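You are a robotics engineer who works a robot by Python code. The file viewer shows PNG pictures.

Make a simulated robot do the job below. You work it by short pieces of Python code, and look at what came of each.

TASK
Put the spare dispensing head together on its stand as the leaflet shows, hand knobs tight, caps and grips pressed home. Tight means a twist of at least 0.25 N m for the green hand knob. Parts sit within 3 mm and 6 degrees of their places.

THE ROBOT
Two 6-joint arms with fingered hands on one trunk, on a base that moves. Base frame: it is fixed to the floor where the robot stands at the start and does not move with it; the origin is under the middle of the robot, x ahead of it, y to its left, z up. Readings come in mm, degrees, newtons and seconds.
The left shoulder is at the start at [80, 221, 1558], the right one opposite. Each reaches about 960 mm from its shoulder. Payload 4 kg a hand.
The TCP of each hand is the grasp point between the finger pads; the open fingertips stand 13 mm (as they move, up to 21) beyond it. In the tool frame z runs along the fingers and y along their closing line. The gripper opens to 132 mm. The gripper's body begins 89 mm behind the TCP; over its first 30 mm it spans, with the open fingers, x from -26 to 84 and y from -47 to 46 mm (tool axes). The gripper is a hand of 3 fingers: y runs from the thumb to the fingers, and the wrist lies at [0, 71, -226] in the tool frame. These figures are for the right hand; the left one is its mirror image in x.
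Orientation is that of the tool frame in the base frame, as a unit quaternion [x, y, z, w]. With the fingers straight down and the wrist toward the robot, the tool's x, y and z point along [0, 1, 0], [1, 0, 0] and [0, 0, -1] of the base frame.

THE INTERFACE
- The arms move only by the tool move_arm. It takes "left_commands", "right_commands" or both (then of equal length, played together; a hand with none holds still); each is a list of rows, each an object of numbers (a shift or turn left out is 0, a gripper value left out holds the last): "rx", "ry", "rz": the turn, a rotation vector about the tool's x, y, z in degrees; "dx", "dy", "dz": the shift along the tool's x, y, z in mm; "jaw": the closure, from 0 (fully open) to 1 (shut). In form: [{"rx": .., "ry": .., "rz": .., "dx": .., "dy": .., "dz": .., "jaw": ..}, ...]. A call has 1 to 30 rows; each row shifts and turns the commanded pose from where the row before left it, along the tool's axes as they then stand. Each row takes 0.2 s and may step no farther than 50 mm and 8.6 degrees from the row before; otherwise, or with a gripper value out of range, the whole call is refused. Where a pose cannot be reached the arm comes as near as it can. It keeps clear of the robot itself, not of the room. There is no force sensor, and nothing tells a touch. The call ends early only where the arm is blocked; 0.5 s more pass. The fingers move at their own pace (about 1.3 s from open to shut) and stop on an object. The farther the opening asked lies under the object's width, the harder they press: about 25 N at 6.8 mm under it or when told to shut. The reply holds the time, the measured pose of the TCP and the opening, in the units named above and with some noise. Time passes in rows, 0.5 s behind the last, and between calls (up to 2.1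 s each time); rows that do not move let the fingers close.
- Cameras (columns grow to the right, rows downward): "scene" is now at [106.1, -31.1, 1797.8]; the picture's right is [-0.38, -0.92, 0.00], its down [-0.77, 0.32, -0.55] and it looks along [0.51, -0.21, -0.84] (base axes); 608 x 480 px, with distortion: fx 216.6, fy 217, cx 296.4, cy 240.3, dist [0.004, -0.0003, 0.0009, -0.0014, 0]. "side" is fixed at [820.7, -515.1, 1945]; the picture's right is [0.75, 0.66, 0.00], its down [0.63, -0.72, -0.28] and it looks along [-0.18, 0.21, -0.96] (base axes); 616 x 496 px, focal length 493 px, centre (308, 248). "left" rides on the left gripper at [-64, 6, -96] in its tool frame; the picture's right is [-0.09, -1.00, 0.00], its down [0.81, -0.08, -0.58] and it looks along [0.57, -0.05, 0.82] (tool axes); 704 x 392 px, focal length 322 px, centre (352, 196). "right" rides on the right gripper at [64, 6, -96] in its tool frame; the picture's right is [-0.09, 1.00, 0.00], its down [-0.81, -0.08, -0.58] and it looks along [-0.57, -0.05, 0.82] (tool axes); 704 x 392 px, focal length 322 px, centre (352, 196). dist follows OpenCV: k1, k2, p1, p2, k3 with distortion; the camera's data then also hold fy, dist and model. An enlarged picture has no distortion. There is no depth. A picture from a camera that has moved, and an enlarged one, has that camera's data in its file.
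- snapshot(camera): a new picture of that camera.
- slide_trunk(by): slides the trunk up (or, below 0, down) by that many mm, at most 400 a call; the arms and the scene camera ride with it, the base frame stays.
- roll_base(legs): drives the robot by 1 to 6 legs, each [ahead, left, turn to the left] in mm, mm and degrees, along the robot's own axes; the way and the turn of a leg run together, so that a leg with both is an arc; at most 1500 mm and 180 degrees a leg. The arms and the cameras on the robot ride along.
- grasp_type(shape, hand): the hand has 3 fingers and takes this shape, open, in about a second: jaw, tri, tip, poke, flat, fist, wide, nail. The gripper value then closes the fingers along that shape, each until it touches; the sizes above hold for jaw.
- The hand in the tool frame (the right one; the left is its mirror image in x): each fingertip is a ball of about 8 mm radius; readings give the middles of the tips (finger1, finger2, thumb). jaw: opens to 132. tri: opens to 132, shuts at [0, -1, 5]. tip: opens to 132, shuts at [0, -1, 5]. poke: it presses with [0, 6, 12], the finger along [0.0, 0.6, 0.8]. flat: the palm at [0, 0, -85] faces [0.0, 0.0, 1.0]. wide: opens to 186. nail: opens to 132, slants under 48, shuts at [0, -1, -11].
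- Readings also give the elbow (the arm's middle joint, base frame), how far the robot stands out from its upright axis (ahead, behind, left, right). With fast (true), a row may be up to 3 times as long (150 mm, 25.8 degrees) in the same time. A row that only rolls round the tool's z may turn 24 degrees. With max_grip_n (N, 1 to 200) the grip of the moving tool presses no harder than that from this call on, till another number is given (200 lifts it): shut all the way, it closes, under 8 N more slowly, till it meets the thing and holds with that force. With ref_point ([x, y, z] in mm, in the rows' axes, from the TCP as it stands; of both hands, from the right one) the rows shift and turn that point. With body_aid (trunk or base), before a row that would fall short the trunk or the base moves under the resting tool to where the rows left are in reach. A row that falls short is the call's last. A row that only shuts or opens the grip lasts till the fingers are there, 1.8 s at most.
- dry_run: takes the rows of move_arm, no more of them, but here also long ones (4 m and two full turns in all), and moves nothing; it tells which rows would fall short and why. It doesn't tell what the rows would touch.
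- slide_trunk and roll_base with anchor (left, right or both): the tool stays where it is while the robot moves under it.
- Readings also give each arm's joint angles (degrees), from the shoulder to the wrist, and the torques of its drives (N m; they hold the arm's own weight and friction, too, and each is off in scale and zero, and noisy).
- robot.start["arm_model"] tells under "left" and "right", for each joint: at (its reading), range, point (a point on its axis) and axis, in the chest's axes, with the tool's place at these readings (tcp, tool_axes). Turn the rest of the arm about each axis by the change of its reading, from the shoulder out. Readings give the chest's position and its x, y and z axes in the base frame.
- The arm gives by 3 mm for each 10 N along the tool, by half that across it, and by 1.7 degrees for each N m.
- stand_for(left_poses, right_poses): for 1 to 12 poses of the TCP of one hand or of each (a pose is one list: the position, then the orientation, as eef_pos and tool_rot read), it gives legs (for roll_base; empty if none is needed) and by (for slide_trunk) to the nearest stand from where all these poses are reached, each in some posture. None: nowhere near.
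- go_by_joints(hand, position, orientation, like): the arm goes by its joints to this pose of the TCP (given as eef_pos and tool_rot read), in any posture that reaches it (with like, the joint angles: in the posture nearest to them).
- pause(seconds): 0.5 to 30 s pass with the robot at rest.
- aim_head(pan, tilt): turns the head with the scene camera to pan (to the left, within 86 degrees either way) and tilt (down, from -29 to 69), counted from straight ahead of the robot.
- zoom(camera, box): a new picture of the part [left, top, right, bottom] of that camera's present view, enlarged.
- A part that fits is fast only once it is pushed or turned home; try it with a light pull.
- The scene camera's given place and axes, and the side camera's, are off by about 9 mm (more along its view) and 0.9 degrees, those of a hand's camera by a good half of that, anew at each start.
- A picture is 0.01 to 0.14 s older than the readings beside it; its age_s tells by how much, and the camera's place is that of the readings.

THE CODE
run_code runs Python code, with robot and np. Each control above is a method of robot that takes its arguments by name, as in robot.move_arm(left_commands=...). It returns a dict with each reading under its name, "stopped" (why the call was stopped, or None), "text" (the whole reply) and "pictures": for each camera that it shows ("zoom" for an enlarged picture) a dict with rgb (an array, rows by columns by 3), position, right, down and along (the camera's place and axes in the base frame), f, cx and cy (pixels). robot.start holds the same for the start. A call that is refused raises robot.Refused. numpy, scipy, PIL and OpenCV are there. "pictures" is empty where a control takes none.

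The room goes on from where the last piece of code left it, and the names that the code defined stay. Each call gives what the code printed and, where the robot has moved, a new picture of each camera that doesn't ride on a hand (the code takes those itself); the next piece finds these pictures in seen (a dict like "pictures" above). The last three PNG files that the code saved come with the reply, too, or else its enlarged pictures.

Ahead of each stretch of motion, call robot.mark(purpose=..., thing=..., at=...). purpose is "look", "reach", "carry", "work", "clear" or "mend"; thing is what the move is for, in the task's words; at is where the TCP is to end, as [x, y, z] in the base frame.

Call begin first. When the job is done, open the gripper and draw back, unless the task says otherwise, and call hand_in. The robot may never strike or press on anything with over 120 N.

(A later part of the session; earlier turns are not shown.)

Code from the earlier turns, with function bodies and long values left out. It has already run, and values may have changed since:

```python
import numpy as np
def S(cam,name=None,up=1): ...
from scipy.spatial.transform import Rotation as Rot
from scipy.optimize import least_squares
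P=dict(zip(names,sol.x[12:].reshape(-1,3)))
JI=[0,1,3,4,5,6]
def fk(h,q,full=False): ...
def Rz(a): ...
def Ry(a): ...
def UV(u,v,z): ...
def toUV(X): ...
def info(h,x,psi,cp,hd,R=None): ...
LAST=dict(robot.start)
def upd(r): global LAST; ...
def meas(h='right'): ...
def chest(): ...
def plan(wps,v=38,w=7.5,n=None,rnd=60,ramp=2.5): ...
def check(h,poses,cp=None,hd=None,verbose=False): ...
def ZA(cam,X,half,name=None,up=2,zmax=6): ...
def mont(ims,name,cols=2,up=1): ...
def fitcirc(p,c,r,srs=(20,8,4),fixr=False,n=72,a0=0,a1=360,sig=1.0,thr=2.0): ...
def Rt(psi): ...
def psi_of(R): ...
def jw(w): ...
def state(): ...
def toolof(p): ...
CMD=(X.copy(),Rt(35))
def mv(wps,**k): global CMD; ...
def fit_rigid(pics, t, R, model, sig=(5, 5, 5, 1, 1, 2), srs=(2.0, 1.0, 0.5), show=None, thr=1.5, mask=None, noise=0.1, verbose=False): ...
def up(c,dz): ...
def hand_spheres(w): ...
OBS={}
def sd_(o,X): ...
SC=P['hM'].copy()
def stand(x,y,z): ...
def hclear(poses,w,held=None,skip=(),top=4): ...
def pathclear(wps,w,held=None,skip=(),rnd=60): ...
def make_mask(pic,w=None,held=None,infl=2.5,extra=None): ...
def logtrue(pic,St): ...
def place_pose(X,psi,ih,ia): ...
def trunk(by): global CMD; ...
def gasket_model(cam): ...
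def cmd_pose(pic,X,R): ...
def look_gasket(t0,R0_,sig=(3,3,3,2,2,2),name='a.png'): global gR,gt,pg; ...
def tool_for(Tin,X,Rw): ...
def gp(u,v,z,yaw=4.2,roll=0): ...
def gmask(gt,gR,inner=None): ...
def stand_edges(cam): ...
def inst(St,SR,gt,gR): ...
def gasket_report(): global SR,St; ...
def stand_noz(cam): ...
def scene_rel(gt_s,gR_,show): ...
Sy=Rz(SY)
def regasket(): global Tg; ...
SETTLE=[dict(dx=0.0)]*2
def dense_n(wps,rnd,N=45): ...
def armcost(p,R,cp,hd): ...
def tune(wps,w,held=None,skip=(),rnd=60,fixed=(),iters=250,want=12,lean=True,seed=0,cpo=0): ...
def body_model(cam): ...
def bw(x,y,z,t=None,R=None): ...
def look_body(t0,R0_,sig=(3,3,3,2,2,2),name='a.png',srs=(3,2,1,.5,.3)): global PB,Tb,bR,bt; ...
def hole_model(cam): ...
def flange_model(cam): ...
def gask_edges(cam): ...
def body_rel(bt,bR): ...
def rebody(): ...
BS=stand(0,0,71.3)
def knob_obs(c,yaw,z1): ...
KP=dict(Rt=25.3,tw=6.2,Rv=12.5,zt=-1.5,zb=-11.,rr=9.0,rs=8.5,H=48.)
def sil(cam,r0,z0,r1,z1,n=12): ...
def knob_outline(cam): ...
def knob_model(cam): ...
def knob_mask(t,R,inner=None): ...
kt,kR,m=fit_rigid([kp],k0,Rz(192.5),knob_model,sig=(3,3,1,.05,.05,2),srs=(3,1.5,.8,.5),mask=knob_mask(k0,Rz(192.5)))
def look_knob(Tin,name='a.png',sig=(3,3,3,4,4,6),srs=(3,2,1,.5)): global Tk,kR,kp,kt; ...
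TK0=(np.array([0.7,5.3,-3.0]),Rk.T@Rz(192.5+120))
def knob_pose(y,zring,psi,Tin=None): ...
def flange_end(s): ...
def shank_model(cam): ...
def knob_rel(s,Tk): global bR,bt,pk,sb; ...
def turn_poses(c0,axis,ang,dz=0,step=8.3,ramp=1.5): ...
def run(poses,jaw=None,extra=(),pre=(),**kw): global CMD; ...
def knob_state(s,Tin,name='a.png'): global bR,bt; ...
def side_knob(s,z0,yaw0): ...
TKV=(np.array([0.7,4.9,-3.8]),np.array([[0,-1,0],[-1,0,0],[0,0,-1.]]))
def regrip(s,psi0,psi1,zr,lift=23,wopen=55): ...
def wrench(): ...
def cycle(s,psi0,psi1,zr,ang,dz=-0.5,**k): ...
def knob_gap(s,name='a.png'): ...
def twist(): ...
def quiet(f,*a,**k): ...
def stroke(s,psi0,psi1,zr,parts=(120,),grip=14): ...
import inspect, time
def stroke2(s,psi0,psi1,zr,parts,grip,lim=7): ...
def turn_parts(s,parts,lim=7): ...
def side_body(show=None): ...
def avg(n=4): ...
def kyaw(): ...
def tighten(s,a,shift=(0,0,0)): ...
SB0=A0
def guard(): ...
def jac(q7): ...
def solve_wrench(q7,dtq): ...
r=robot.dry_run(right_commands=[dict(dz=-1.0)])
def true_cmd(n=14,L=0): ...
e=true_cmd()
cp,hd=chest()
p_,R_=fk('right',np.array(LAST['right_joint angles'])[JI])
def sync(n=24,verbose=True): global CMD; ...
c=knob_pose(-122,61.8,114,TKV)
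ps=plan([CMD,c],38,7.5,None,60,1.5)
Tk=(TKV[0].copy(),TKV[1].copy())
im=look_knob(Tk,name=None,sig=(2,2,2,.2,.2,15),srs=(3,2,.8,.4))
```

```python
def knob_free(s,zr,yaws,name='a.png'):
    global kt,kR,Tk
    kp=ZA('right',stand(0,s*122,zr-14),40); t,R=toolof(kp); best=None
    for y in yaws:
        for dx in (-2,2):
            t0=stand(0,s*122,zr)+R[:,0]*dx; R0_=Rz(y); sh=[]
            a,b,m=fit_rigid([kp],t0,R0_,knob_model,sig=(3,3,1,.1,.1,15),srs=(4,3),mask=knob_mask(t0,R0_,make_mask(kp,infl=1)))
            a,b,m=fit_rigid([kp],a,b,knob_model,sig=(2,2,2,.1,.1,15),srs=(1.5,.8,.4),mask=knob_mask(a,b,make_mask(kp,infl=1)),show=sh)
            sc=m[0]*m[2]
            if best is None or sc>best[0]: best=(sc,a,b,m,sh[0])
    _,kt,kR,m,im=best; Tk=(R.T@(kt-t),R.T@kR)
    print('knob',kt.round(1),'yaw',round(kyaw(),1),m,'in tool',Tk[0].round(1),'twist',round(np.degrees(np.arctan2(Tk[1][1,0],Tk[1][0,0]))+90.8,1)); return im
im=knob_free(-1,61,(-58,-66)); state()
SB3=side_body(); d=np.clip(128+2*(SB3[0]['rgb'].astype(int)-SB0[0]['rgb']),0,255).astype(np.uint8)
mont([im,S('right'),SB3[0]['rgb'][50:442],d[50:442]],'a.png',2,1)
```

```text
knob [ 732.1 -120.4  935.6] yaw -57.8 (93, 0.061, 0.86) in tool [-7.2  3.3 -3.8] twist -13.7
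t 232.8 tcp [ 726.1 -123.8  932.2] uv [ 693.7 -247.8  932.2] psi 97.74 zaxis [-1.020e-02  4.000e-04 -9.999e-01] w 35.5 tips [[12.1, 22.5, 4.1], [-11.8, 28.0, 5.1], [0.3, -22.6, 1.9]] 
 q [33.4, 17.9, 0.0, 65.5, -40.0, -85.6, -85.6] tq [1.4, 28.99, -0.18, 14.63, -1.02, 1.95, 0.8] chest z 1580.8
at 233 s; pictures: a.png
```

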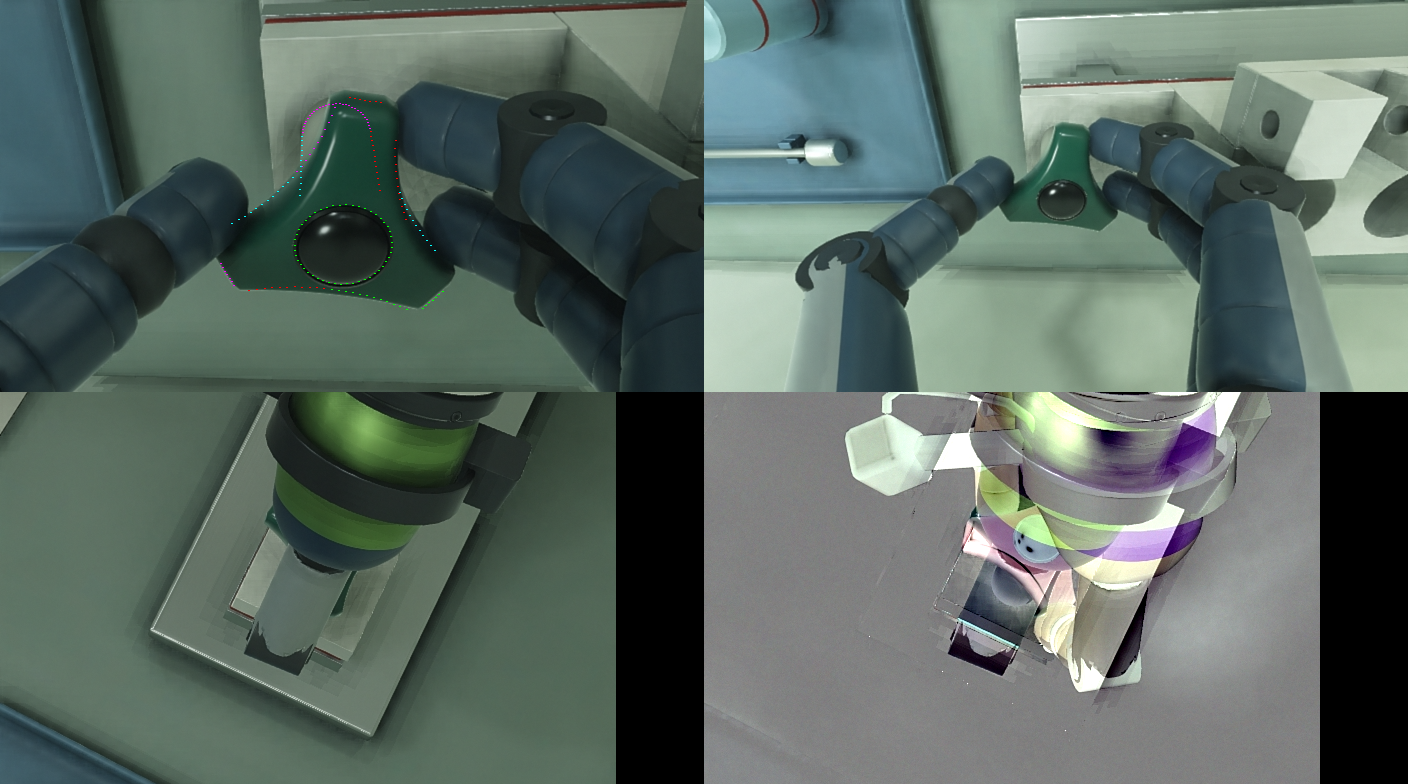

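```python
guard(); sync()
k1=np.array(P['knob1']); print(k1,toUV(k1))
cp,hd=chest()
for psi in (122.6,-117.4):
    R=Rt(psi); g=(np.r_[k1[:2],875.5]-R@TK0[0],R)
    for cz in (1580,1545):
        print(psi,cz,check('right',[g,up(g,50)],np.r_[cp[:2],cz],hd),hclear([g,up(g,20)],55,skip=('knob1',)))
for cz in (1580,1560,1545,1530):
    print(cz,[ (psi,)+tuple(check('right',[knob_pose(122,z,psi,TKV) for z in (61,90)],np.r_[cp[:2],cz],hd)[k] for k in ('D','q6','m','b')) for psi in (0,-20,-30,-60,-90,-120,-150)])
print([(psi,hclear([knob_pose(122,61.5,psi,TKV)],38,top=1)) for psi in (0,-30,-60,-75,-90,-105,-120,-150)])
print([(psi,hclear([knob_pose(122,61.5,psi,TKV)],55,top=1)) for psi in (0,-30,-60,-75,-90,-105,-120,-150)])
print([(psi,hclear([knob_pose(-122,61.5,psi,TKV)],38,top=1,skip=('knobR',))) for psi in (160,130,114,100,90,70,40)])
```

```text
sync n 24 rms 0.93 drift [ 0.01  0.06 -0.01] [ 0.01 -0.04  0.03] meas-cmd [-4.28 -0.38 -1.39 -0.12  0.54 -0.28]
[ 546.47361748 -286.345051    877.        ] [ 488.57968833 -376.71845056  877.        ]
122.6 1580 {'D': 550, 'm': 44, 'b': 8, 'w': 320, 'dq': 10, 'q6': -58} [('pis1', 17.7), ('tray', 31.5), ('pis2', 104.8), ('bar', 131.0)]
122.6 1545 {'D': 519, 'm': 37, 'b': 8, 'w': 320, 'dq': 9, 'q6': -63} [('pis1', 17.7), ('tray', 31.5), ('pis2', 104.8), ('bar', 131.0)]
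-117.4 1580 {'D': 577, 'm': 22, 'b': 48, 'w': 291, 'dq': 10, 'q6': -93} [('pis1', 31.3), ('tray', 31.5), ('pis2', 93.2), ('bar', 116.7)]
-117.4 1545 {'D': 549, 'm': 18, 'b': 48, 'w': 291, 'dq': 9, 'q6': -97} [('pis1', 31.3), ('tray', 31.5), ('pis2', 93.2), ('bar', 116.7)]
1580 [(0, 999, -107, 8, 105), (-20, 999, -105, 10, 103), (-30, 715, -102, 13, 94), (-60, 690, -90, 25, 69), (-90, 663, -74, 41, 51), (-120, 642, -58, 37, 40), (-150, 634, -50, -4, 36)]
1560 [(0, 999, -113, 2, 96), (-20, 711, -110, 5, 82), (-30, 704, -107, 8, 74), (-60, 678, -93, 22, 52), (-90, 651, -77, 38, 40), (-120, 629, -61, 35, 31), (-150, 621, -53, -5, 28)]
1545 [(0, 713, -117, -2, 81), (-20, 702, -113, 2, 68), (-30, 695, -109, 6, 59), (-60, 669, -96, 19, 40), (-90, 641, -79, 36, 32), (-120, 620, -63, 34, 25), (-150, 611, -56, -5, 23)]
1530 [(0, 705, -120, -5, 66), (-20, 694, -115, 0, 52), (-30, 687, -112, 3, 45), (-60, 660, -98, 17, 29), (-90, 633, -81, 34, 24), (-120, 611, -66, 33, 18), (-150, 602, -58, -5, 18)]
[(0, [('stand', 21.7)]), (-30, [('body', 12.6)]), (-60, [('body', 5.4)]), (-75, [('body', 5.5)]), (-90, [('body', 4.0)]), (-105, [('body', 5.6)]), (-120, [('body', 4.8)]), (-150, [('body', 14.1)])]
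[(0, [('stand', 27.4)]), (-30, [('body', 10.0)]), (-60, [('body', 0.8)]), (-75, [('body', 0.6)]), (-90, [('body', 1.5)]), (-105, [('body', 0.8)]), (-120, [('body', 2.1)]), (-150, [('body', 12.9)])]
[(160, [('body', 13.7)]), (130, [('body', 4.5)]), (114, [('body', 5.1)]), (100, [('body', 4.4)]), (90, [('body', 6.3)]), (70, [('body', 5.8)]), (40, [('body', 13.1)])]
at 233 s; pictures: scene, side
```

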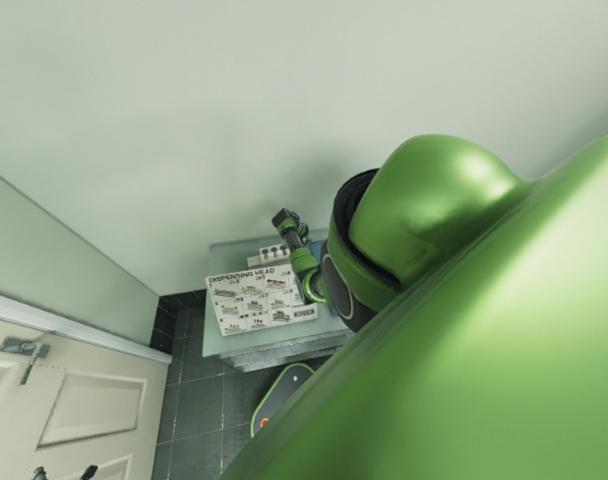

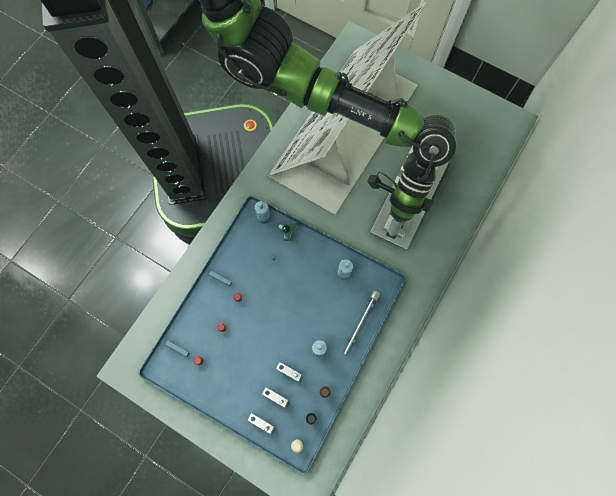

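```python
OBS['knobR']=knob_obs(stand(0,-122,0),-58+90,SC[2]+63)+knob_obs(stand(0,-122,0),-58,SC[2]+63)
R=Rt(122.6); g=(np.r_[k1[:2],875.5]-R@TK0[0],R); hov=up(g,42)
w1=(CMD[0]+Sy@[0,-6,42],CMD[1]); w2=(UV(560,-350,985),Rt(115))
wps=[w1,w2,hov]
print(pathclear(wps,56,skip=('knobR',)),pathclear(wps,56)); mv(wps,dry=True)
for z in (0,42): print(info('right',toUV(g[0]+[0,0,z]),122.6,*chest()))
```

```text
[('body', 1.2), ('pis1', 25.4), ('knob1', 27.3), ('stand', 27.9)] [('knobR', -2.2), ('body', 1.2), ('pis1', 25.4), ('knob1', 27.3)]
rows 10 {'D': 644, 'm': 26, 'b': 23, 'w': 106, 'dq': 10, 'q6': -89}
every row is in reach
D550 q[58, -15, 93, -34, -50, -123] board8 wall320
D514 q[58, -17, 101, -31, -56, -127] board26 wall320
at 233 s; pictures: scene, side
```

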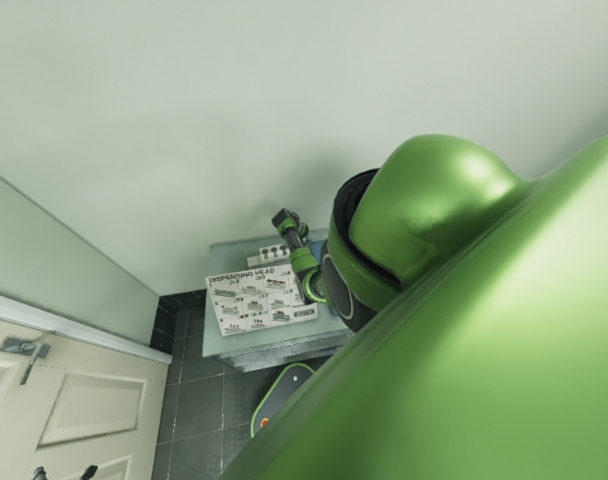

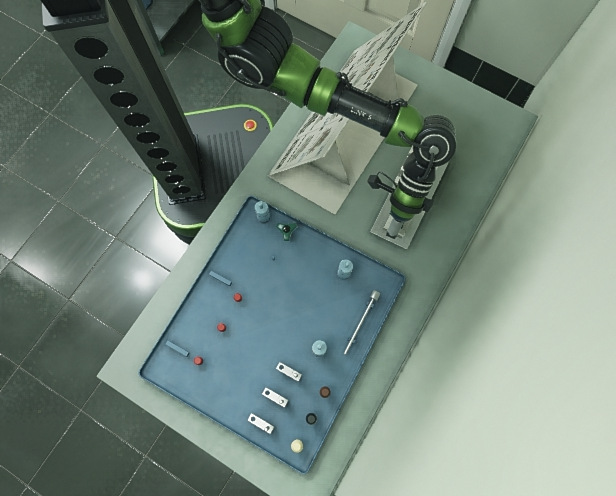

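```python
robot.mark(purpose='clear',thing='right green hand knob',at=[float(x) for x in CMD[0]+[0,0,45]])
upd(robot.move_arm(right_commands=[dict(jaw=jw(56))])); sync()
im0=knob_free(-1,61,(-58,))
robot.mark(purpose='reach',thing='left green hand knob',at=[float(x) for x in g[0]])
w1=(CMD[0]+Sy@[0,-3,58],CMD[1]); wps=[w1,w2,hov]; print(pathclear(wps,56,rnd=30))
mv(wps,rnd=30)
t,R=meas(); Tn=(R.T@(np.r_[k1[:2],875.5]-t),R.T@Rt(122.6)@TK0[1])
im=look_knob(Tn,name=None,sig=(4,4,1.5,.3,.3,8),srs=(4,3,2,1,.5))
mont([im0,im,S('right'),ZA('side',stand(0,-122,30),40)['rgb'][50:442]],'a.png',2,1)
```

```text
sync n 24 rms 0.93 drift [ 0.37  0.01 -0.02] [-0.15 -0.04 -0.08] meas-cmd [0.15 0.11 0.03 0.21 0.14 0.02]
knob [ 730.6 -119.4  936.4] yaw -58.5 (107, 0.097, 0.78) in tool [-0.5  4.8 -3.1] twist -12.9
[('knobR', -1.4), ('body', 1.2), ('pis1', 25.4), ('knob1', 27.3)]
rows 11 {'D': 643, 'm': 23, 'b': 23, 'w': 105, 'dq': 10, 'q6': -92}
t 237.1 tcp [ 549.2 -289.2  915.4] uv [ 490.8 -380.   915.4] psi 122.47 zaxis [ 4.0e-04  4.5e-03 -1.0e+00] w 55.1 tips [[12.4, 36.9, 5.4], [-11.6, 35.6, 5.2], [0.5, -37.0, 3.7]] 
 q [58.0, -17.7, 0.0, 102.1, -30.4, -56.3, -127.9] tq [-0.26, 3.72, -0.14, 9.68, -0.39, 0.43, 0.02] chest z 1580.6
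 off [-1.4  0.6  0.9] [ 0.26 -0.02 -0.13]
knob [ 547.21 -287.18  874.99] yaw [-47.7   0.5   0.1] axis [-0.005 -0.008  1.   ] (134, 0.078, 0.75) in tool [ 0.42  2.3  39.54] twist -89.9
at 237 s; pictures: scene, side, a.png
```

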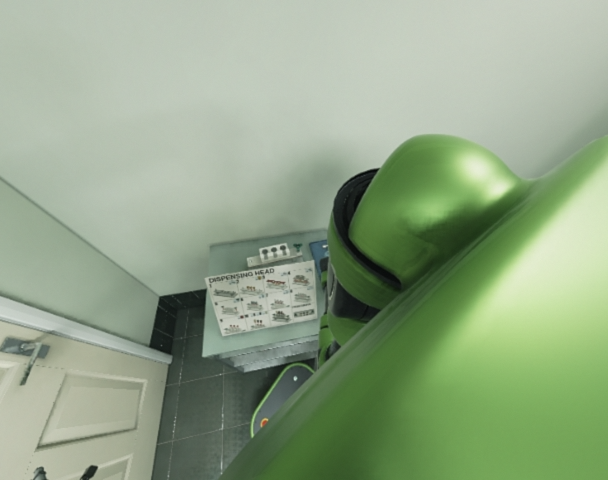

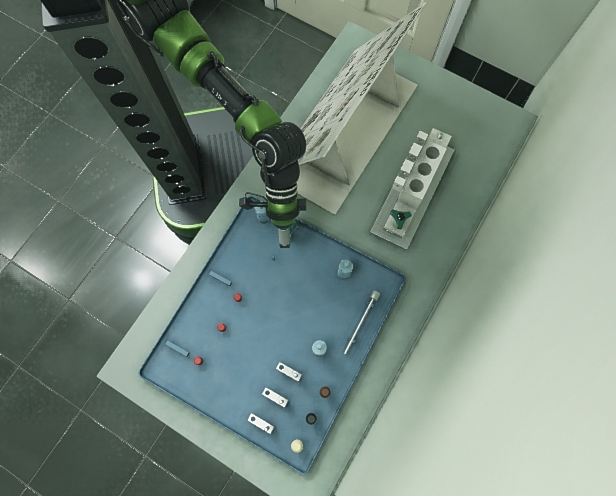

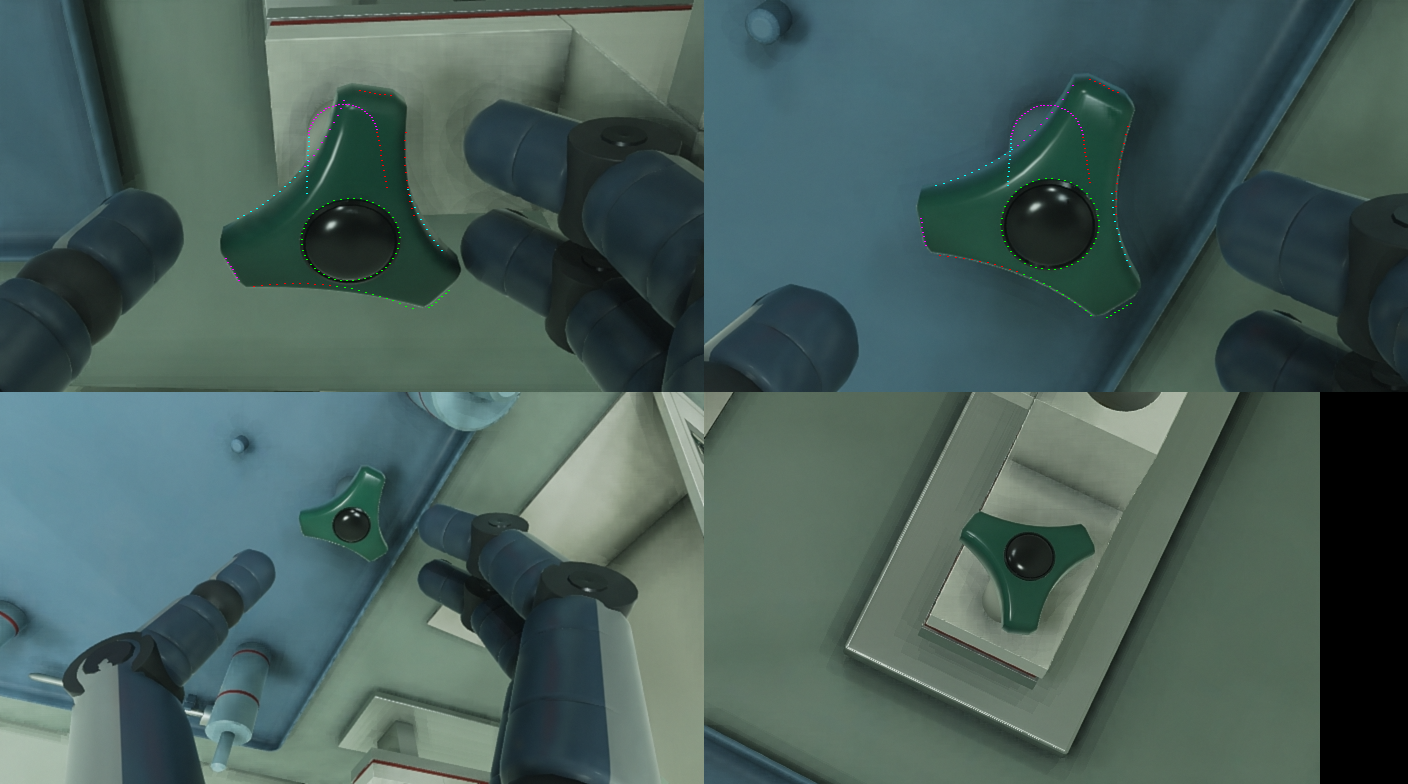

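```python
R=Rt(122.4); g=(np.array([546.95,-286.85,875.3])-R@TK0[0],R)
mv([g],v=20,extra=[dict(jaw=1.0)],max_grip_n=14)
im0=look_knob(TK0,name=None)
robot.mark(purpose='carry',thing='left green hand knob',at=[float(x) for x in knob_pose(122,66,-20)[0]])
mv([up(g,48)],v=20,extra=SETTLE)
im=look_knob(Tk,name=None); print(LAST['right_width'])
ps=[ZA('side',stand(0,60,50),40),ZA('side',stand(0,-60,50),40)]; sh=[]
t_,R_,m=fit_rigid(ps,BS,Sy,body_model,sig=(2,2,.3,.3,.3,1),srs=(2.5,1.5,1),show=sh,thr=.7,noise=.2); print('side body',(Sy.T@(t_-BS)).round(2),Rot.from_matrix(R_).as_euler('ZXY',degrees=True).round(2),m)
mont([im0,im,sh[0][50:442],sh[1][50:442]],'a.png',2,1)
```

```text
rows 6 {'D': 550, 'm': 45, 'b': 8, 'w': 320, 'dq': 3, 'q6': -56}
t 239.9 tcp [ 549.4 -289.2  872.5] uv [ 491.  -380.   872.5] psi 122.47 zaxis [-0.0014  0.0037 -1.    ] w 37.9 tips [[12.1, 26.0, 5.4], [-12.0, 27.3, 5.0], [-0.8, -27.8, 3.4]] 
 q [58.1, -15.8, 0.0, 93.3, -33.0, -50.4, -123.6] tq [0.3, 5.25, -0.19, 10.06, -0.39, 0.35, 0.0] chest z 1580.5
 off [-1.6  1.1  0.2] [0.21 0.08 0.07]
knob [ 548.76 -287.4   874.88] yaw [-48.7   0.9  -1.1] axis [-0.023  0.004  1.   ] (123, 0.078, 0.8) in tool [ 0.03  4.15 -2.47] twist -88.8
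rows 7 {'D': 546, 'm': 44, 'b': 9, 'w': 320, 'dq': 4, 'q6': -57}
t 241.4 tcp [ 550.3 -291.1  922.7] uv [ 491.5 -382.1  922.7] psi 122.47 zaxis [ 4.0e-04  4.5e-03 -1.0e+00] w 37.9 tips [[12.1, 26.0, 5.4], [-12.0, 27.3, 5.0], [-0.8, -27.8, 3.4]] 
 q [58.3, -17.7, 0.0, 103.3, -29.9, -57.1, -128.9] tq [0.09, 4.27, -0.06, 10.89, -0.31, 0.31, -0.04] chest z 1580.5
 off [-0.7 -0.8  2.4] [ 0.26 -0.02  0.07]
knob [ 547.69 -287.6   924.6 ] yaw [-47.2  -1.1  -0.9] axis [0.004 0.025 1.   ] (119, 0.093, 0.81) in tool [ 0.67  4.17 -3.63] twist -90.3
37.9
side body [ 0.74 -0.08 -0.17] [14.23 -0.08 -0.08] (659, 0.051, 0.91)
at 241 s; pictures: scene, side, a.png
```

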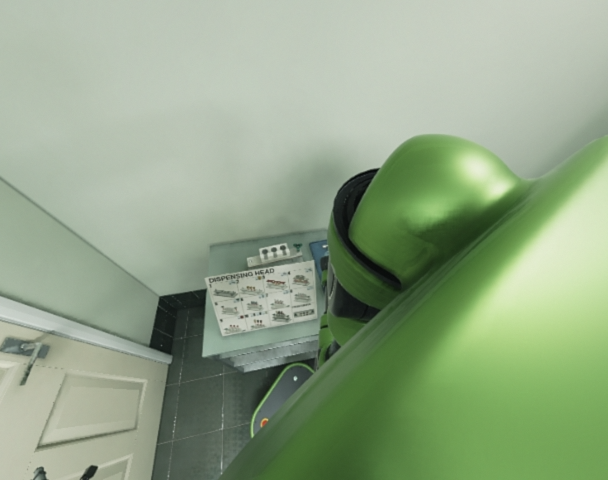

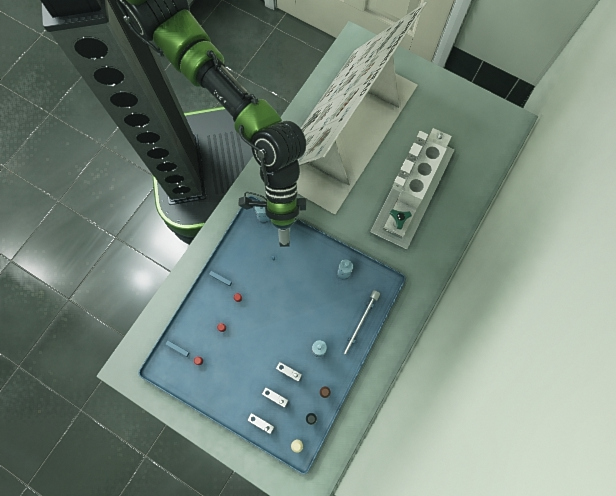

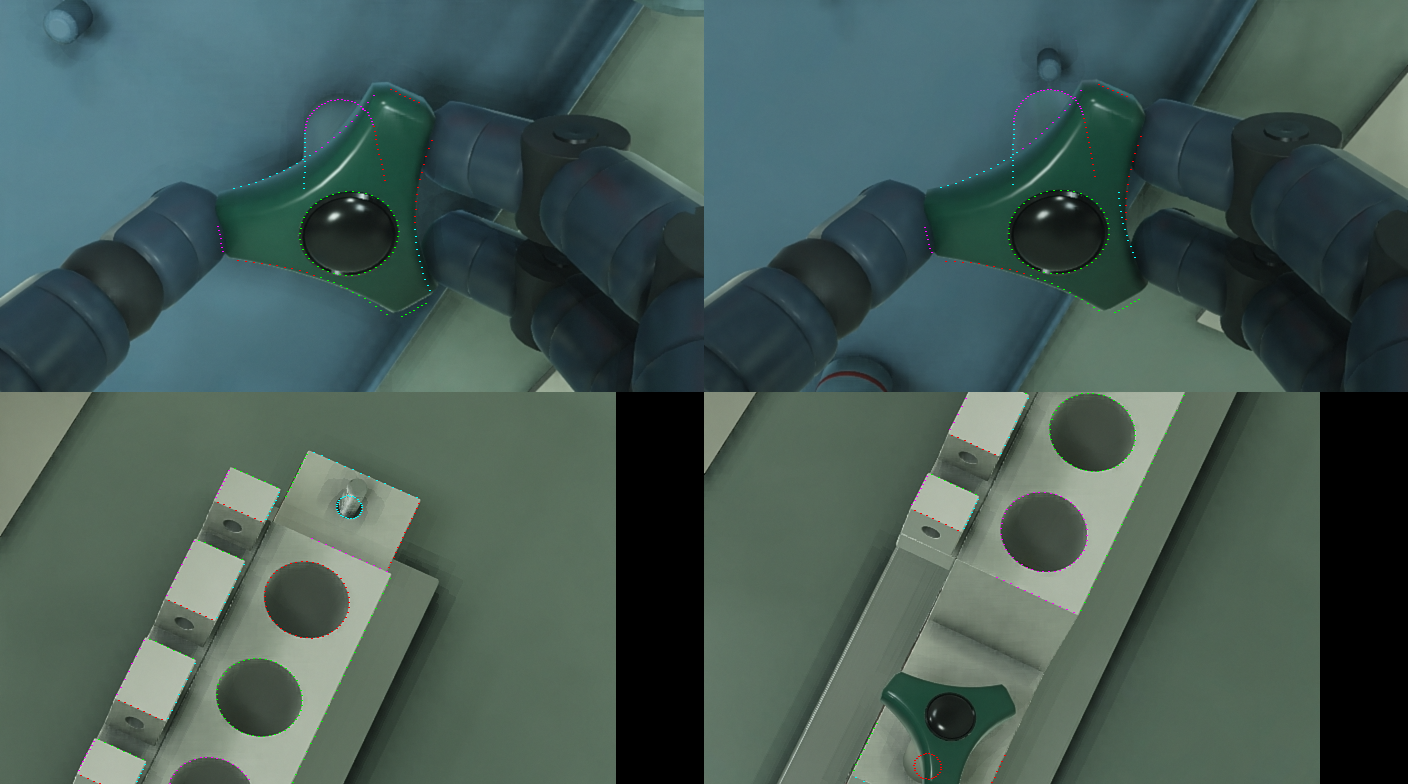

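```python
del OBS['knob1']
TkL=(Tk[0].copy(),Tk[1].copy())
heldk=np.array([[*(TkL[0]+[0,0,7]),26],[*(TkL[0]+[0,0,30]),9],[*(TkL[0]+[0,0,41]),9]])
hov=knob_pose(122,111,-20,TkL); print(toUV(hov[0]))
for cz in (1550,1556,1562):
    print(cz,[ (psi,)+tuple(check('right',[knob_pose(122,z,psi,TKV) for z in (61,90)],np.r_[cp[:2],cz],hd)[k] for k in ('D','q6','m','b')) for psi in (-15,-20,-25,-135,-140,-145)])
lean=lambda psi,a,az:Rot.from_rotvec(np.radians(a)*(Rz(az+9.98-90)@[1,0,0])).as_matrix()@Rt(psi)
print(lean(0,10,0)[:,2])
wps=[(UV(560,-375,990),Rt(108)),(UV(720,-240,1025),lean(55,6,0)),(UV(735,-100,1025),lean(15,10,15)),(UV(700,0,1012),lean(-15,4,25)),hov]
wps=tune(wps,38,held=heldk,iters=400)
print(pathclear(wps,38,held=heldk)); mv(wps,dry=True)
```

```text
[6.74647122e+02 6.69383976e-01 9.83149568e+02]
1550 [(-15, 708, -113, 2, 76), (-20, 705, -112, 3, 73), (-25, 702, -110, 5, 68), (-135, 617, -57, 16, 26), (-140, 616, -56, 9, 25), (-145, 615, -55, 2, 25)]
1556 [(-15, 711, -112, 3, 82), (-20, 708, -110, 5, 78), (-25, 705, -109, 6, 75), (-135, 621, -56, 16, 28), (-140, 619, -55, 9, 27), (-145, 619, -54, 2, 27)]
1562 [(-15, 715, -110, 5, 88), (-20, 712, -109, 6, 84), (-25, 708, -108, 7, 80), (-135, 625, -55, 16, 30), (-140, 623, -54, 10, 30), (-145, 622, -53, 3, 30)]
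[ 0.17102059  0.03009399 -0.98480775]
tune viol 0.0 its 58 [[14.0, -27.0, -13.0, 17.0, 3.0, 15.0], [-4.0, 41.0, -18.0, -0.0, -5.0, -0.0], [31.0, -16.0, -36.0, -3.0, -16.0, 1.0], [2.0, -10.0, -14.0, 3.0, -1.0, -10.0]]
[('knobR', 14.1), ('body', 16.4), ('stand', 30.9), ('pis1', 31.6)]
rows 26 {'D': 694, 'm': 3, 'b': 33, 'w': 47, 'dq': 12, 'q6': -112}
every row is in reach
at 241 s; pictures: scene, side
```

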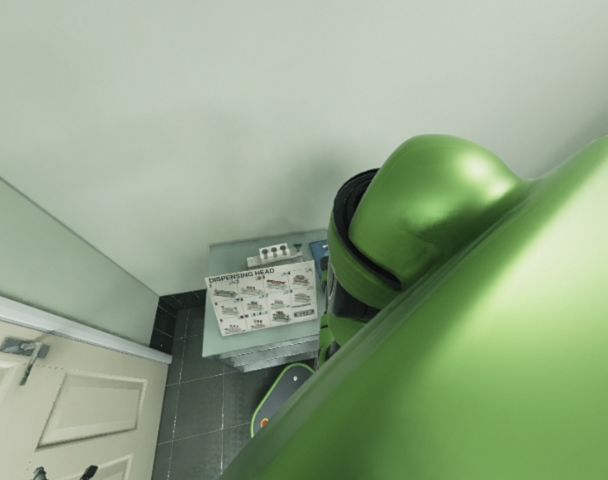

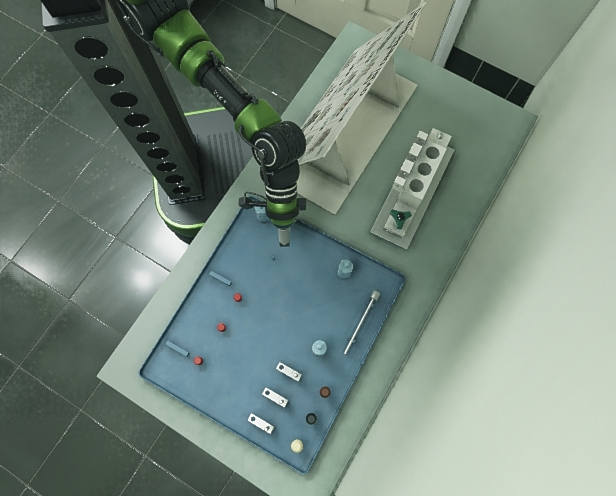

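```python
def polish(wps,w,held=None,skip=(),rnd=60,fixed=(),iters=500,want=12,seed=0,cpo=0,lean=True,start=None):
    rng=np.random.default_rng(seed); cp,hd=chest(); cp=cp+[0,0,cpo]; S_=hand_spheres(w); start=CMD if start is None else start
    if held is not None: S_=np.r_[S_,held]
    obs=[o for k,v in OBS.items() if k not in skip for o in v]
    def build(x): return [(p+x[i,:3],Rot.from_rotvec(np.radians(x[i,3:])).as_matrix()@R) for i,(p,R) in enumerate(wps[:-1])]+[wps[-1]]
    def cost(x):
        W=[start]+build(x); Pp,Rr,L=dense_n(W,rnd); c=0;qp=None
        for p,R in zip(Pp,Rr):
            a,q=armcost(p,R,cp,hd); c+=a
            if q is not None and qp is not None: c+=max(0,np.abs(q-qp).max()-40)*5
            qp=q
        X=(Pp[:,None]+np.einsum('nij,kj->nki',Rr,S_[:,:3])).reshape(-1,3); d=np.full(len(X),999.)
        for o in obs: d=np.minimum(d,sd_(o,X))
        d=(d.reshape(len(Pp),-1)-S_[:,3]).min(1)
        need=np.minimum(want,np.minimum(d[0]+.25*np.linalg.norm(Pp-Pp[0],axis=1),d[-1]+.25*np.linalg.norm(Pp-Pp[-1],axis=1))-.5)
        c+=np.maximum(0,need-d).sum()*10
        Lp=sum(np.linalg.norm(a[0]-b[0]) for a,b in zip(W[:-1],W[1:])); La=sum(np.degrees(Rot.from_matrix(a[1].T@b[1]).magnitude()) for a,b in zip(W[:-1],W[1:]))
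        tl=sum(np.degrees(np.arccos(np.clip(-a[1][2,2],-1,1))) for a in W[1:-1])
        return c,c+.08*Lp+.3*La+.15*tl+.05*L
    x=np.zeros((len(wps)-1,6)); v,b=cost(x); free=[i for i in range(len(x)) if i not in fixed]
    for it in range(iters if free else 0):
        y=x.copy(); i=rng.choice(free); y[i]+=rng.normal(size=6)*[10,10,7,3*lean,3*lean,7]*(rng.random(6)<.5)*rng.choice([.3,1,2])
        v2,b2=cost(y)
        if b2<b: x,v,b=y,v2,b2
    out=build(x); print('polish viol',round(v,1),[(toUV(p).round(0).tolist(),round(psi_of(R)),round(float(np.degrees(np.arccos(np.clip(-R[2,2],-1,1)))))) for p,R in out]); return out
hov=knob_pose(122,111,-22,TkL); t0_=time.time()
wps=polish(wps[:-1]+[hov],38,held=heldk,iters=700,want=14); print(time.time()-t0_)
print(pathclear(wps,38,held=heldk)); mv(wps,dry=True)
```

```text
polish viol 0.0 [([570.0, -359.0, 1002.0], 108, 1), ([712.0, -192.0, 1007.0], 58, 12), ([747.0, -116.0, 995.0], 27, 23), ([706.0, -18.0, 991.0], -19, 5), ([675.0, 1.0, 983.0], -22, 1)]
43.47217416763306
[('body', 13.6), ('knobR', 22.7), ('stand', 30.9), ('pis1', 31.6)]
rows 24 {'D': 695, 'm': 3, 'b': 18, 'w': 40, 'dq': 9, 'q6': -112}
every row is in reach
at 241 s; pictures: scene, side
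```

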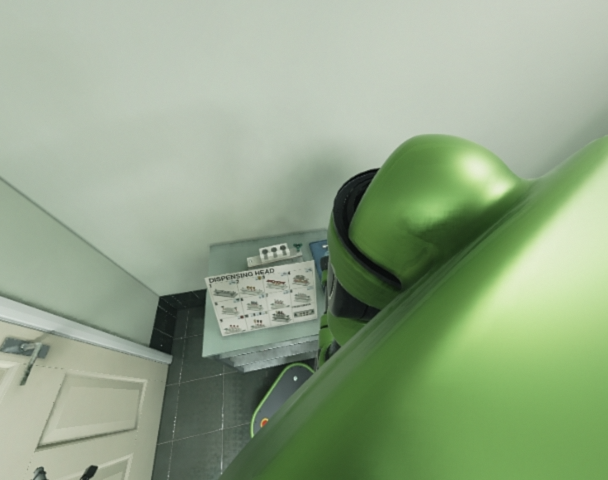

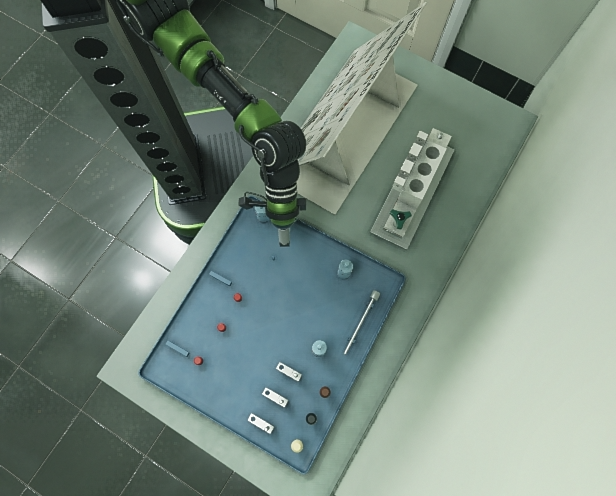

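```python
mv(wps,v=34,w=7,extra=SETTLE)
im=look_knob(TkL,name=None); kT=(Tk[0].copy(),Tk[1].copy())
pk=[ZA('right',stand(0,122,22),26),ZA('right',stand(0,22,71),45)]; sh=[]
mk=make_mask(pk[0],held=np.array([[*(Tk[0]+[0,0,7]),26],[*(Tk[0]+[0,0,30]),9],[*(Tk[0]+[0,0,41]),8]]),infl=1)
bt,bR,m=fit_rigid(pk,BS,Sy,flange_end(1),sig=(3,3,3,.2,.2,.3),srs=(3,2,1,.5),mask=mk,show=sh,thr=.7); print((Sy.T@(bt-BS)).round(2),m)
mont([im,S('right'),sh[0],ZA('side',stand(0,122,40),40)['rgb'][50:442]],'a.png',2,1)
```

```text
rows 27 {'D': 695, 'm': 3, 'b': 16, 'w': 40, 'dq': 9, 'q6': -112}
t 246.9 tcp [665.5 116.2 982.7] uv [ 6.756e+02 -9.000e-01  9.827e+02] psi -21.83 zaxis [ 0.0136 -0.0199 -0.9997] w 37.9 tips [[12.1, 26.0, 5.4], [-12.0, 27.3, 5.0], [-0.8, -27.8, 3.4]] 
 q [18.7, 34.8, 0.0, 47.5, 27.7, -110.2, 48.4] tq [-0.15, 24.77, -0.14, 9.33, 0.23, -0.13, -0.01] chest z 1580.9
 off [ 1.2 -1.5 -0.4] [0.08 0.01 0.16]
knob [668.35 119.45 987.43] yaw [169.5   0.2  -0.3] axis [0.006 0.002 1.   ] (136, 0.071, 0.76) in tool [ 1.56  4.38 -4.93] twist -91.5
[2.28 1.35 1.79] (141, 0.039, 0.95)
at 247 s; pictures: scene, side, a.png
```

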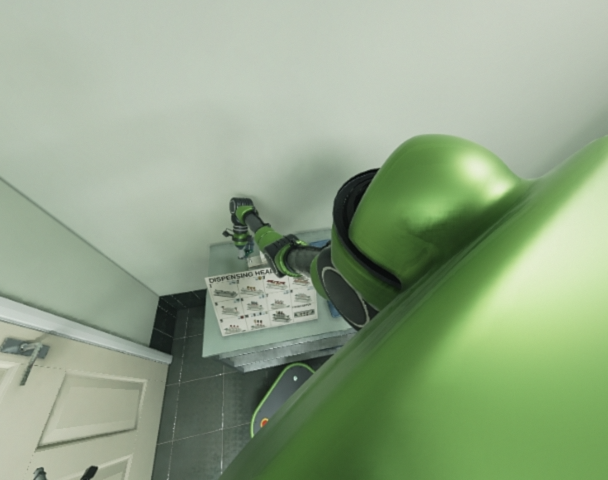

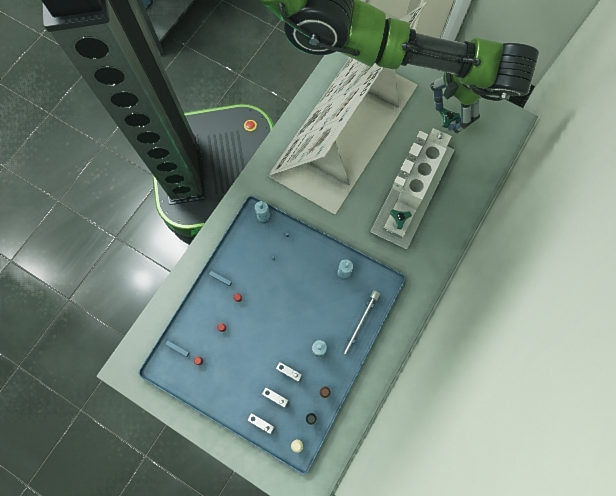

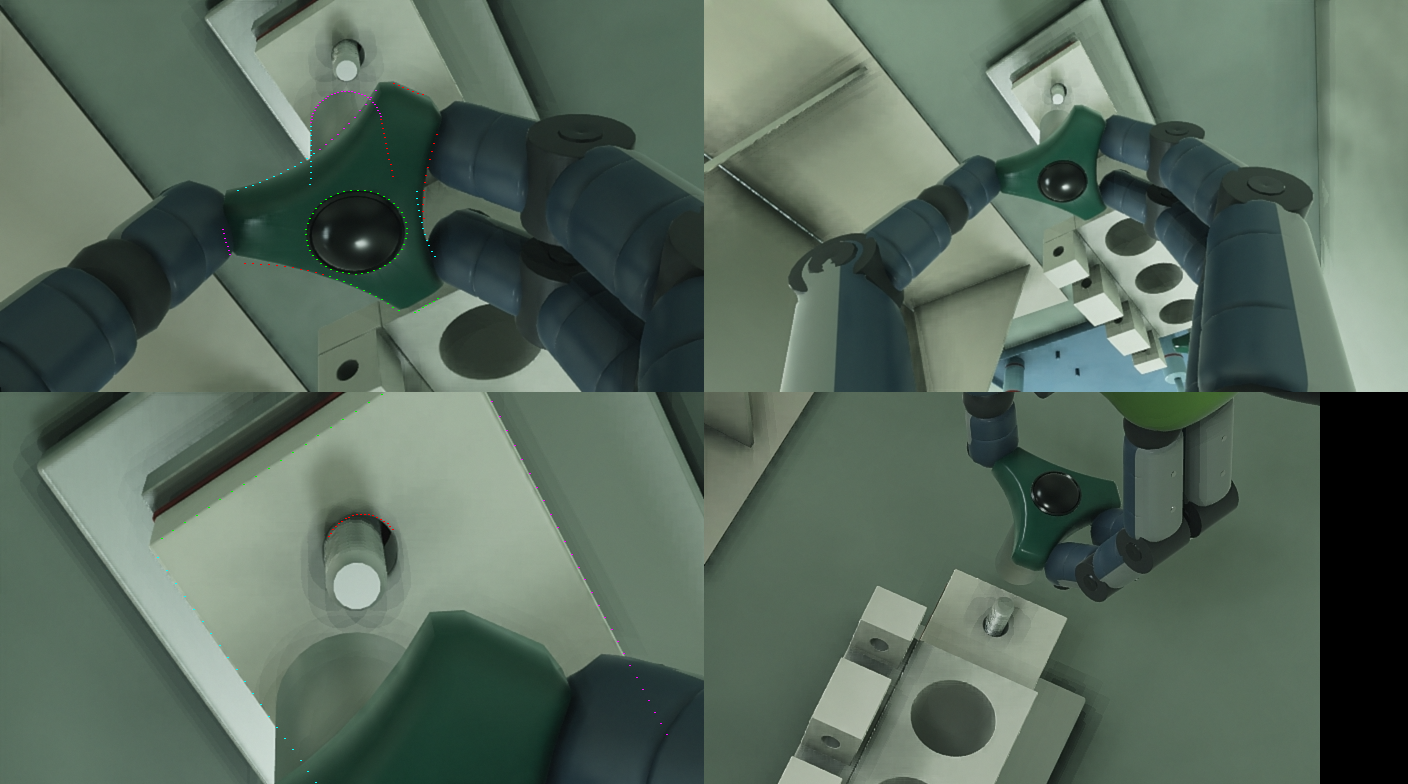

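```python
c,r_,e,m=fitcirc(pk[0],bt+bR@[0,122,-58+16.7],3.0,srs=(14,8,4)); STUD=bR.T@(c-bt)-[0,122,-58]; print('stud in flange frame',STUD.round(2),round(r_,2),len(e),m)
trunk(-24); sync()
def knob_rel2(s,Tk):
    global bt,bR,sb,pk
    pk=[ZA('right',stand(0,s*122,24),30),ZA('right',stand(0,s*22,71),45)]; sh=[]
    t,R=toolof(pk[0]); kt=t+R@Tk[0]; kR=R@Tk[1]
    mk=make_mask(pk[0],held=np.array([[*(Tk[0]+[0,0,7]),26],[*(Tk[0]+[0,0,30]),9],[*(Tk[0]+[0,0,41]),8]]),infl=1)
    bt,bR,m=fit_rigid(pk,BS+[1,1,1],Sy,flange_end(s),sig=(3,3,3,.2,.2,.3),srs=(3,2,1,.5),mask=mk,show=sh,thr=.7)
    b0=kt-kR[:,2]*KP['H']
    sb,_,m2=fit_rigid(pk[:1],b0,kR,shank_model,sig=(2,2,.01,.02,.02,.01),srs=(2.5,1.5,.7,.4),mask=knob_mask(kt,kR),show=sh,thr=.5)
    dh=bR.T@(sb-bt)-[0,s*122,-58]-STUD
    print('hand: body',(Sy.T@(bt-BS)).round(2),m,m2,'shank bottom over stud top',dh.round(2),'in tool',(R.T@(sb-t)).round(2),'pred',(R.T@(b0-t)).round(2))
    a=ZA('side',stand(0,s*122,30),40); 
    b2,bR2,m4=fit_rigid([a],BS+Sy@[.7,0,0],Sy,body_model,sig=(2,2,.05,.05,.05,.2),srs=(2,1.5,1),thr=.7,noise=.2,mask=make_mask(pk[0],held=np.array([[*(Tk[0]+[0,0,7]),26],[*(Tk[0]+[0,0,30]),9],[*(Tk[0]+[0,0,41]),9]]),infl=2))
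    d=b2-bt
    s2,_,m3=fit_rigid([a],sb+d,kR,shank_model,sig=(2,2,.01,.02,.02,.01),srs=(2,1.2,.8),mask=knob_mask(kt+d,kR),show=sh,thr=.5,noise=.2)
    ds=bR2.T@(s2-b2)-[0,s*122,-58]-STUD; print('side',m4,m3,ds.round(2))
    mont([sh[0],sh[1],sh[2],sh[3][50:442]],'a.png',2,1); return dh,ds
quiet(look_knob,kT,name=None); print(Tk[0].round(2),kR[:,2].round(3)); kT=(Tk[0].copy(),Tk[1].copy())
dh,ds=knob_rel2(1,kT)
```

```text
stud in flange frame [-0.39  1.67 16.71] 2.95 72 0.007927100357336014
t 247.9 tcp [664.5 117.9 958.3] uv [674.9   1.  958.3] psi -21.83 zaxis [ 0.0136 -0.0199 -0.9997] w 37.9 tips [[12.1, 26.0, 5.4], [-12.0, 27.3, 5.0], [-0.8, -27.8, 3.4]] 
 q [18.7, 34.9, 0.0, 46.4, 27.6, -109.4, 47.8] tq [0.56, 25.72, -0.13, 8.74, 0.14, -0.18, -0.04] chest z 1562.6
 off [ 0.2  0.2 -0.8]
sync n 24 rms 1.0 drift [ 0.07 -0.43 -0.17] [0.05 0.11 0.16] meas-cmd [ 0.1   0.61 -0.68  0.03 -0.1   0.  ]
[-1.73  4.53  0.39] [ 0.016 -0.03   0.999]
hand: body [ 1.87  1.79 -0.53] (145, 0.047, 0.93) (30, 0.066, 0.87) shank bottom over stud top [-2.52 -1.52  2.85] in tool [ 1.94  3.07 48.3 ] pred [ 0.15  2.89 48.32]
side (256, 0.053, 0.93) (29, 0.043, 0.93) [-2.71 -1.11  2.78]
at 248 s; pictures: scene, side, a.png
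```

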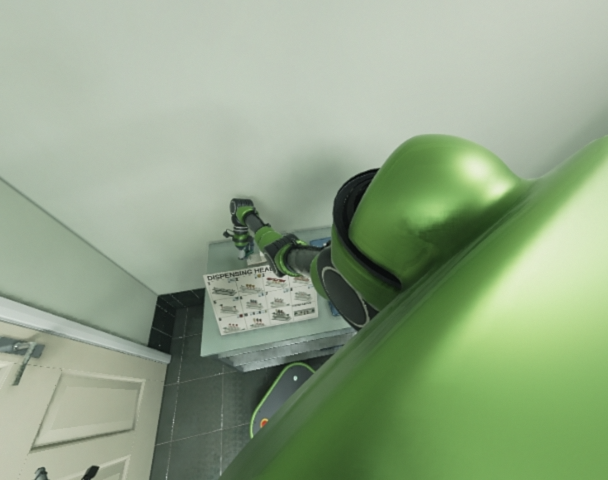

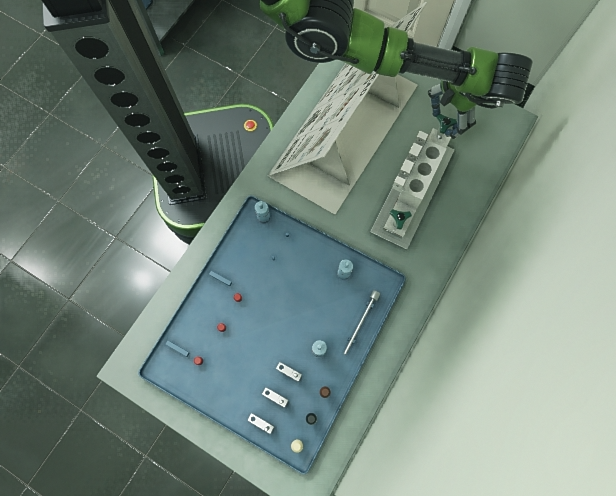

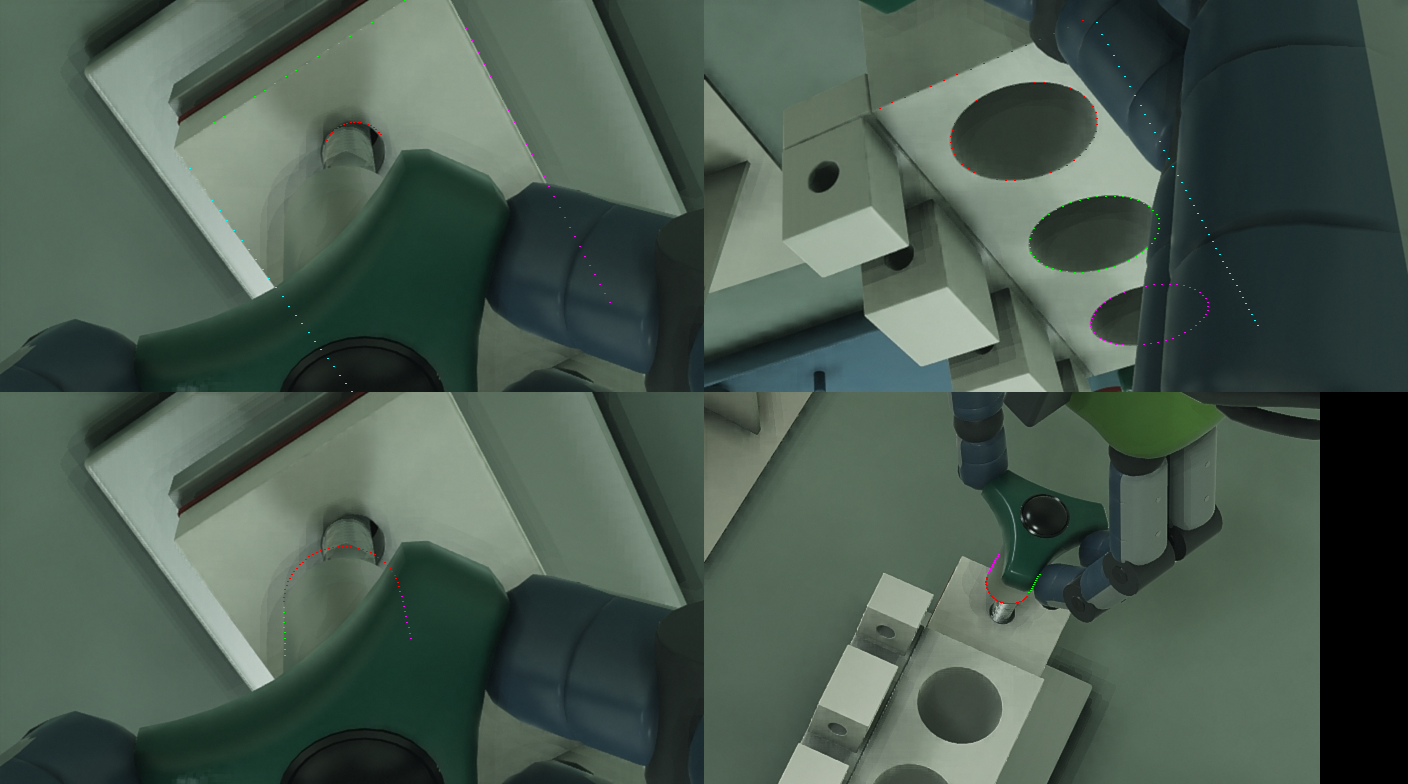

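```python
STUD=np.array([-0.4,1.1,16.7])
def shifted(p,d):
    q=dict(p); q['position']=p['position']+d; return q
def knob_two(s,Tk0,name='a.png'):
    global bt,bR,kt,kR,Tk,pk
    pk=[ZA('right',stand(0,s*122,24),30),ZA('right',stand(0,s*22,71),45)]; sh=[]
    t,R=toolof(pk[0]); kt=t+R@Tk0[0]; kR=R@Tk0[1]
    hk=np.array([[*(Tk0[0]+[0,0,7]),26],[*(Tk0[0]+[0,0,30]),9],[*(Tk0[0]+[0,0,41]),9]]); mk=make_mask(pk[0],held=hk,infl=1.5)
    bt,bR,m=fit_rigid(pk,BS+[1,1,0],Sy,flange_end(s),sig=(3,3,3,.2,.2,.3),srs=(3,2,1,.5),mask=mk,thr=.7)
    a=ZA('side',stand(0,s*122,45),40)
    b2,bR2,m4=fit_rigid([a],BS+Sy@[.7,0,0],Sy,body_model,sig=(2,2,.05,.05,.05,.2),srs=(2,1.5,1),thr=.7,noise=.2,mask=mk)
    f2=b2+bR2@[0,s*122,-40]; f1=bt+bR@[0,s*122,-40]
    a2=shifted(a,f1-f2); kp=ZA('right',kt-[0,0,14],40)
    for srs in ((2.5,1.5),(1,.6)):
        sh=[]; kt,kR,m=fit_rigid([kp,a2],kt,kR,knob_model,sig=(2,2,2,2,2,4),srs=srs,mask=knob_mask(kt,kR,make_mask(kp,infl=1)),show=sh,thr=.7)
    Tk=(R.T@(kt-t),R.T@kR); d=bR.T@(kt-kR[:,2]*48-bt)-[0,s*122,-58]
    print('body',(Sy.T@(bt-BS)).round(2),'knob',m,'in tool',Tk[0].round(2),'axis',(bR.T@kR[:,2]).round(3),'shank bottom over flange hole',d.round(2),'over stud',(d-STUD).round(2))
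    mont([sh[0],sh[1][50:442]],name,2,1); return d
d=knob_two(1,(np.array([1.0,4.3,-4.0]),TkL[1]))
```

```text
body [ 1.88  1.83 -0.5 ] knob (235, 0.112, 0.68) in tool [ 0.83  4.34 -3.79] axis [ 0.014 -0.006  1.   ] shank bottom over flange hole [-3.03 -0.29 23.63] over stud [-2.63 -1.39  6.93]
at 248 s; pictures: a.png
```

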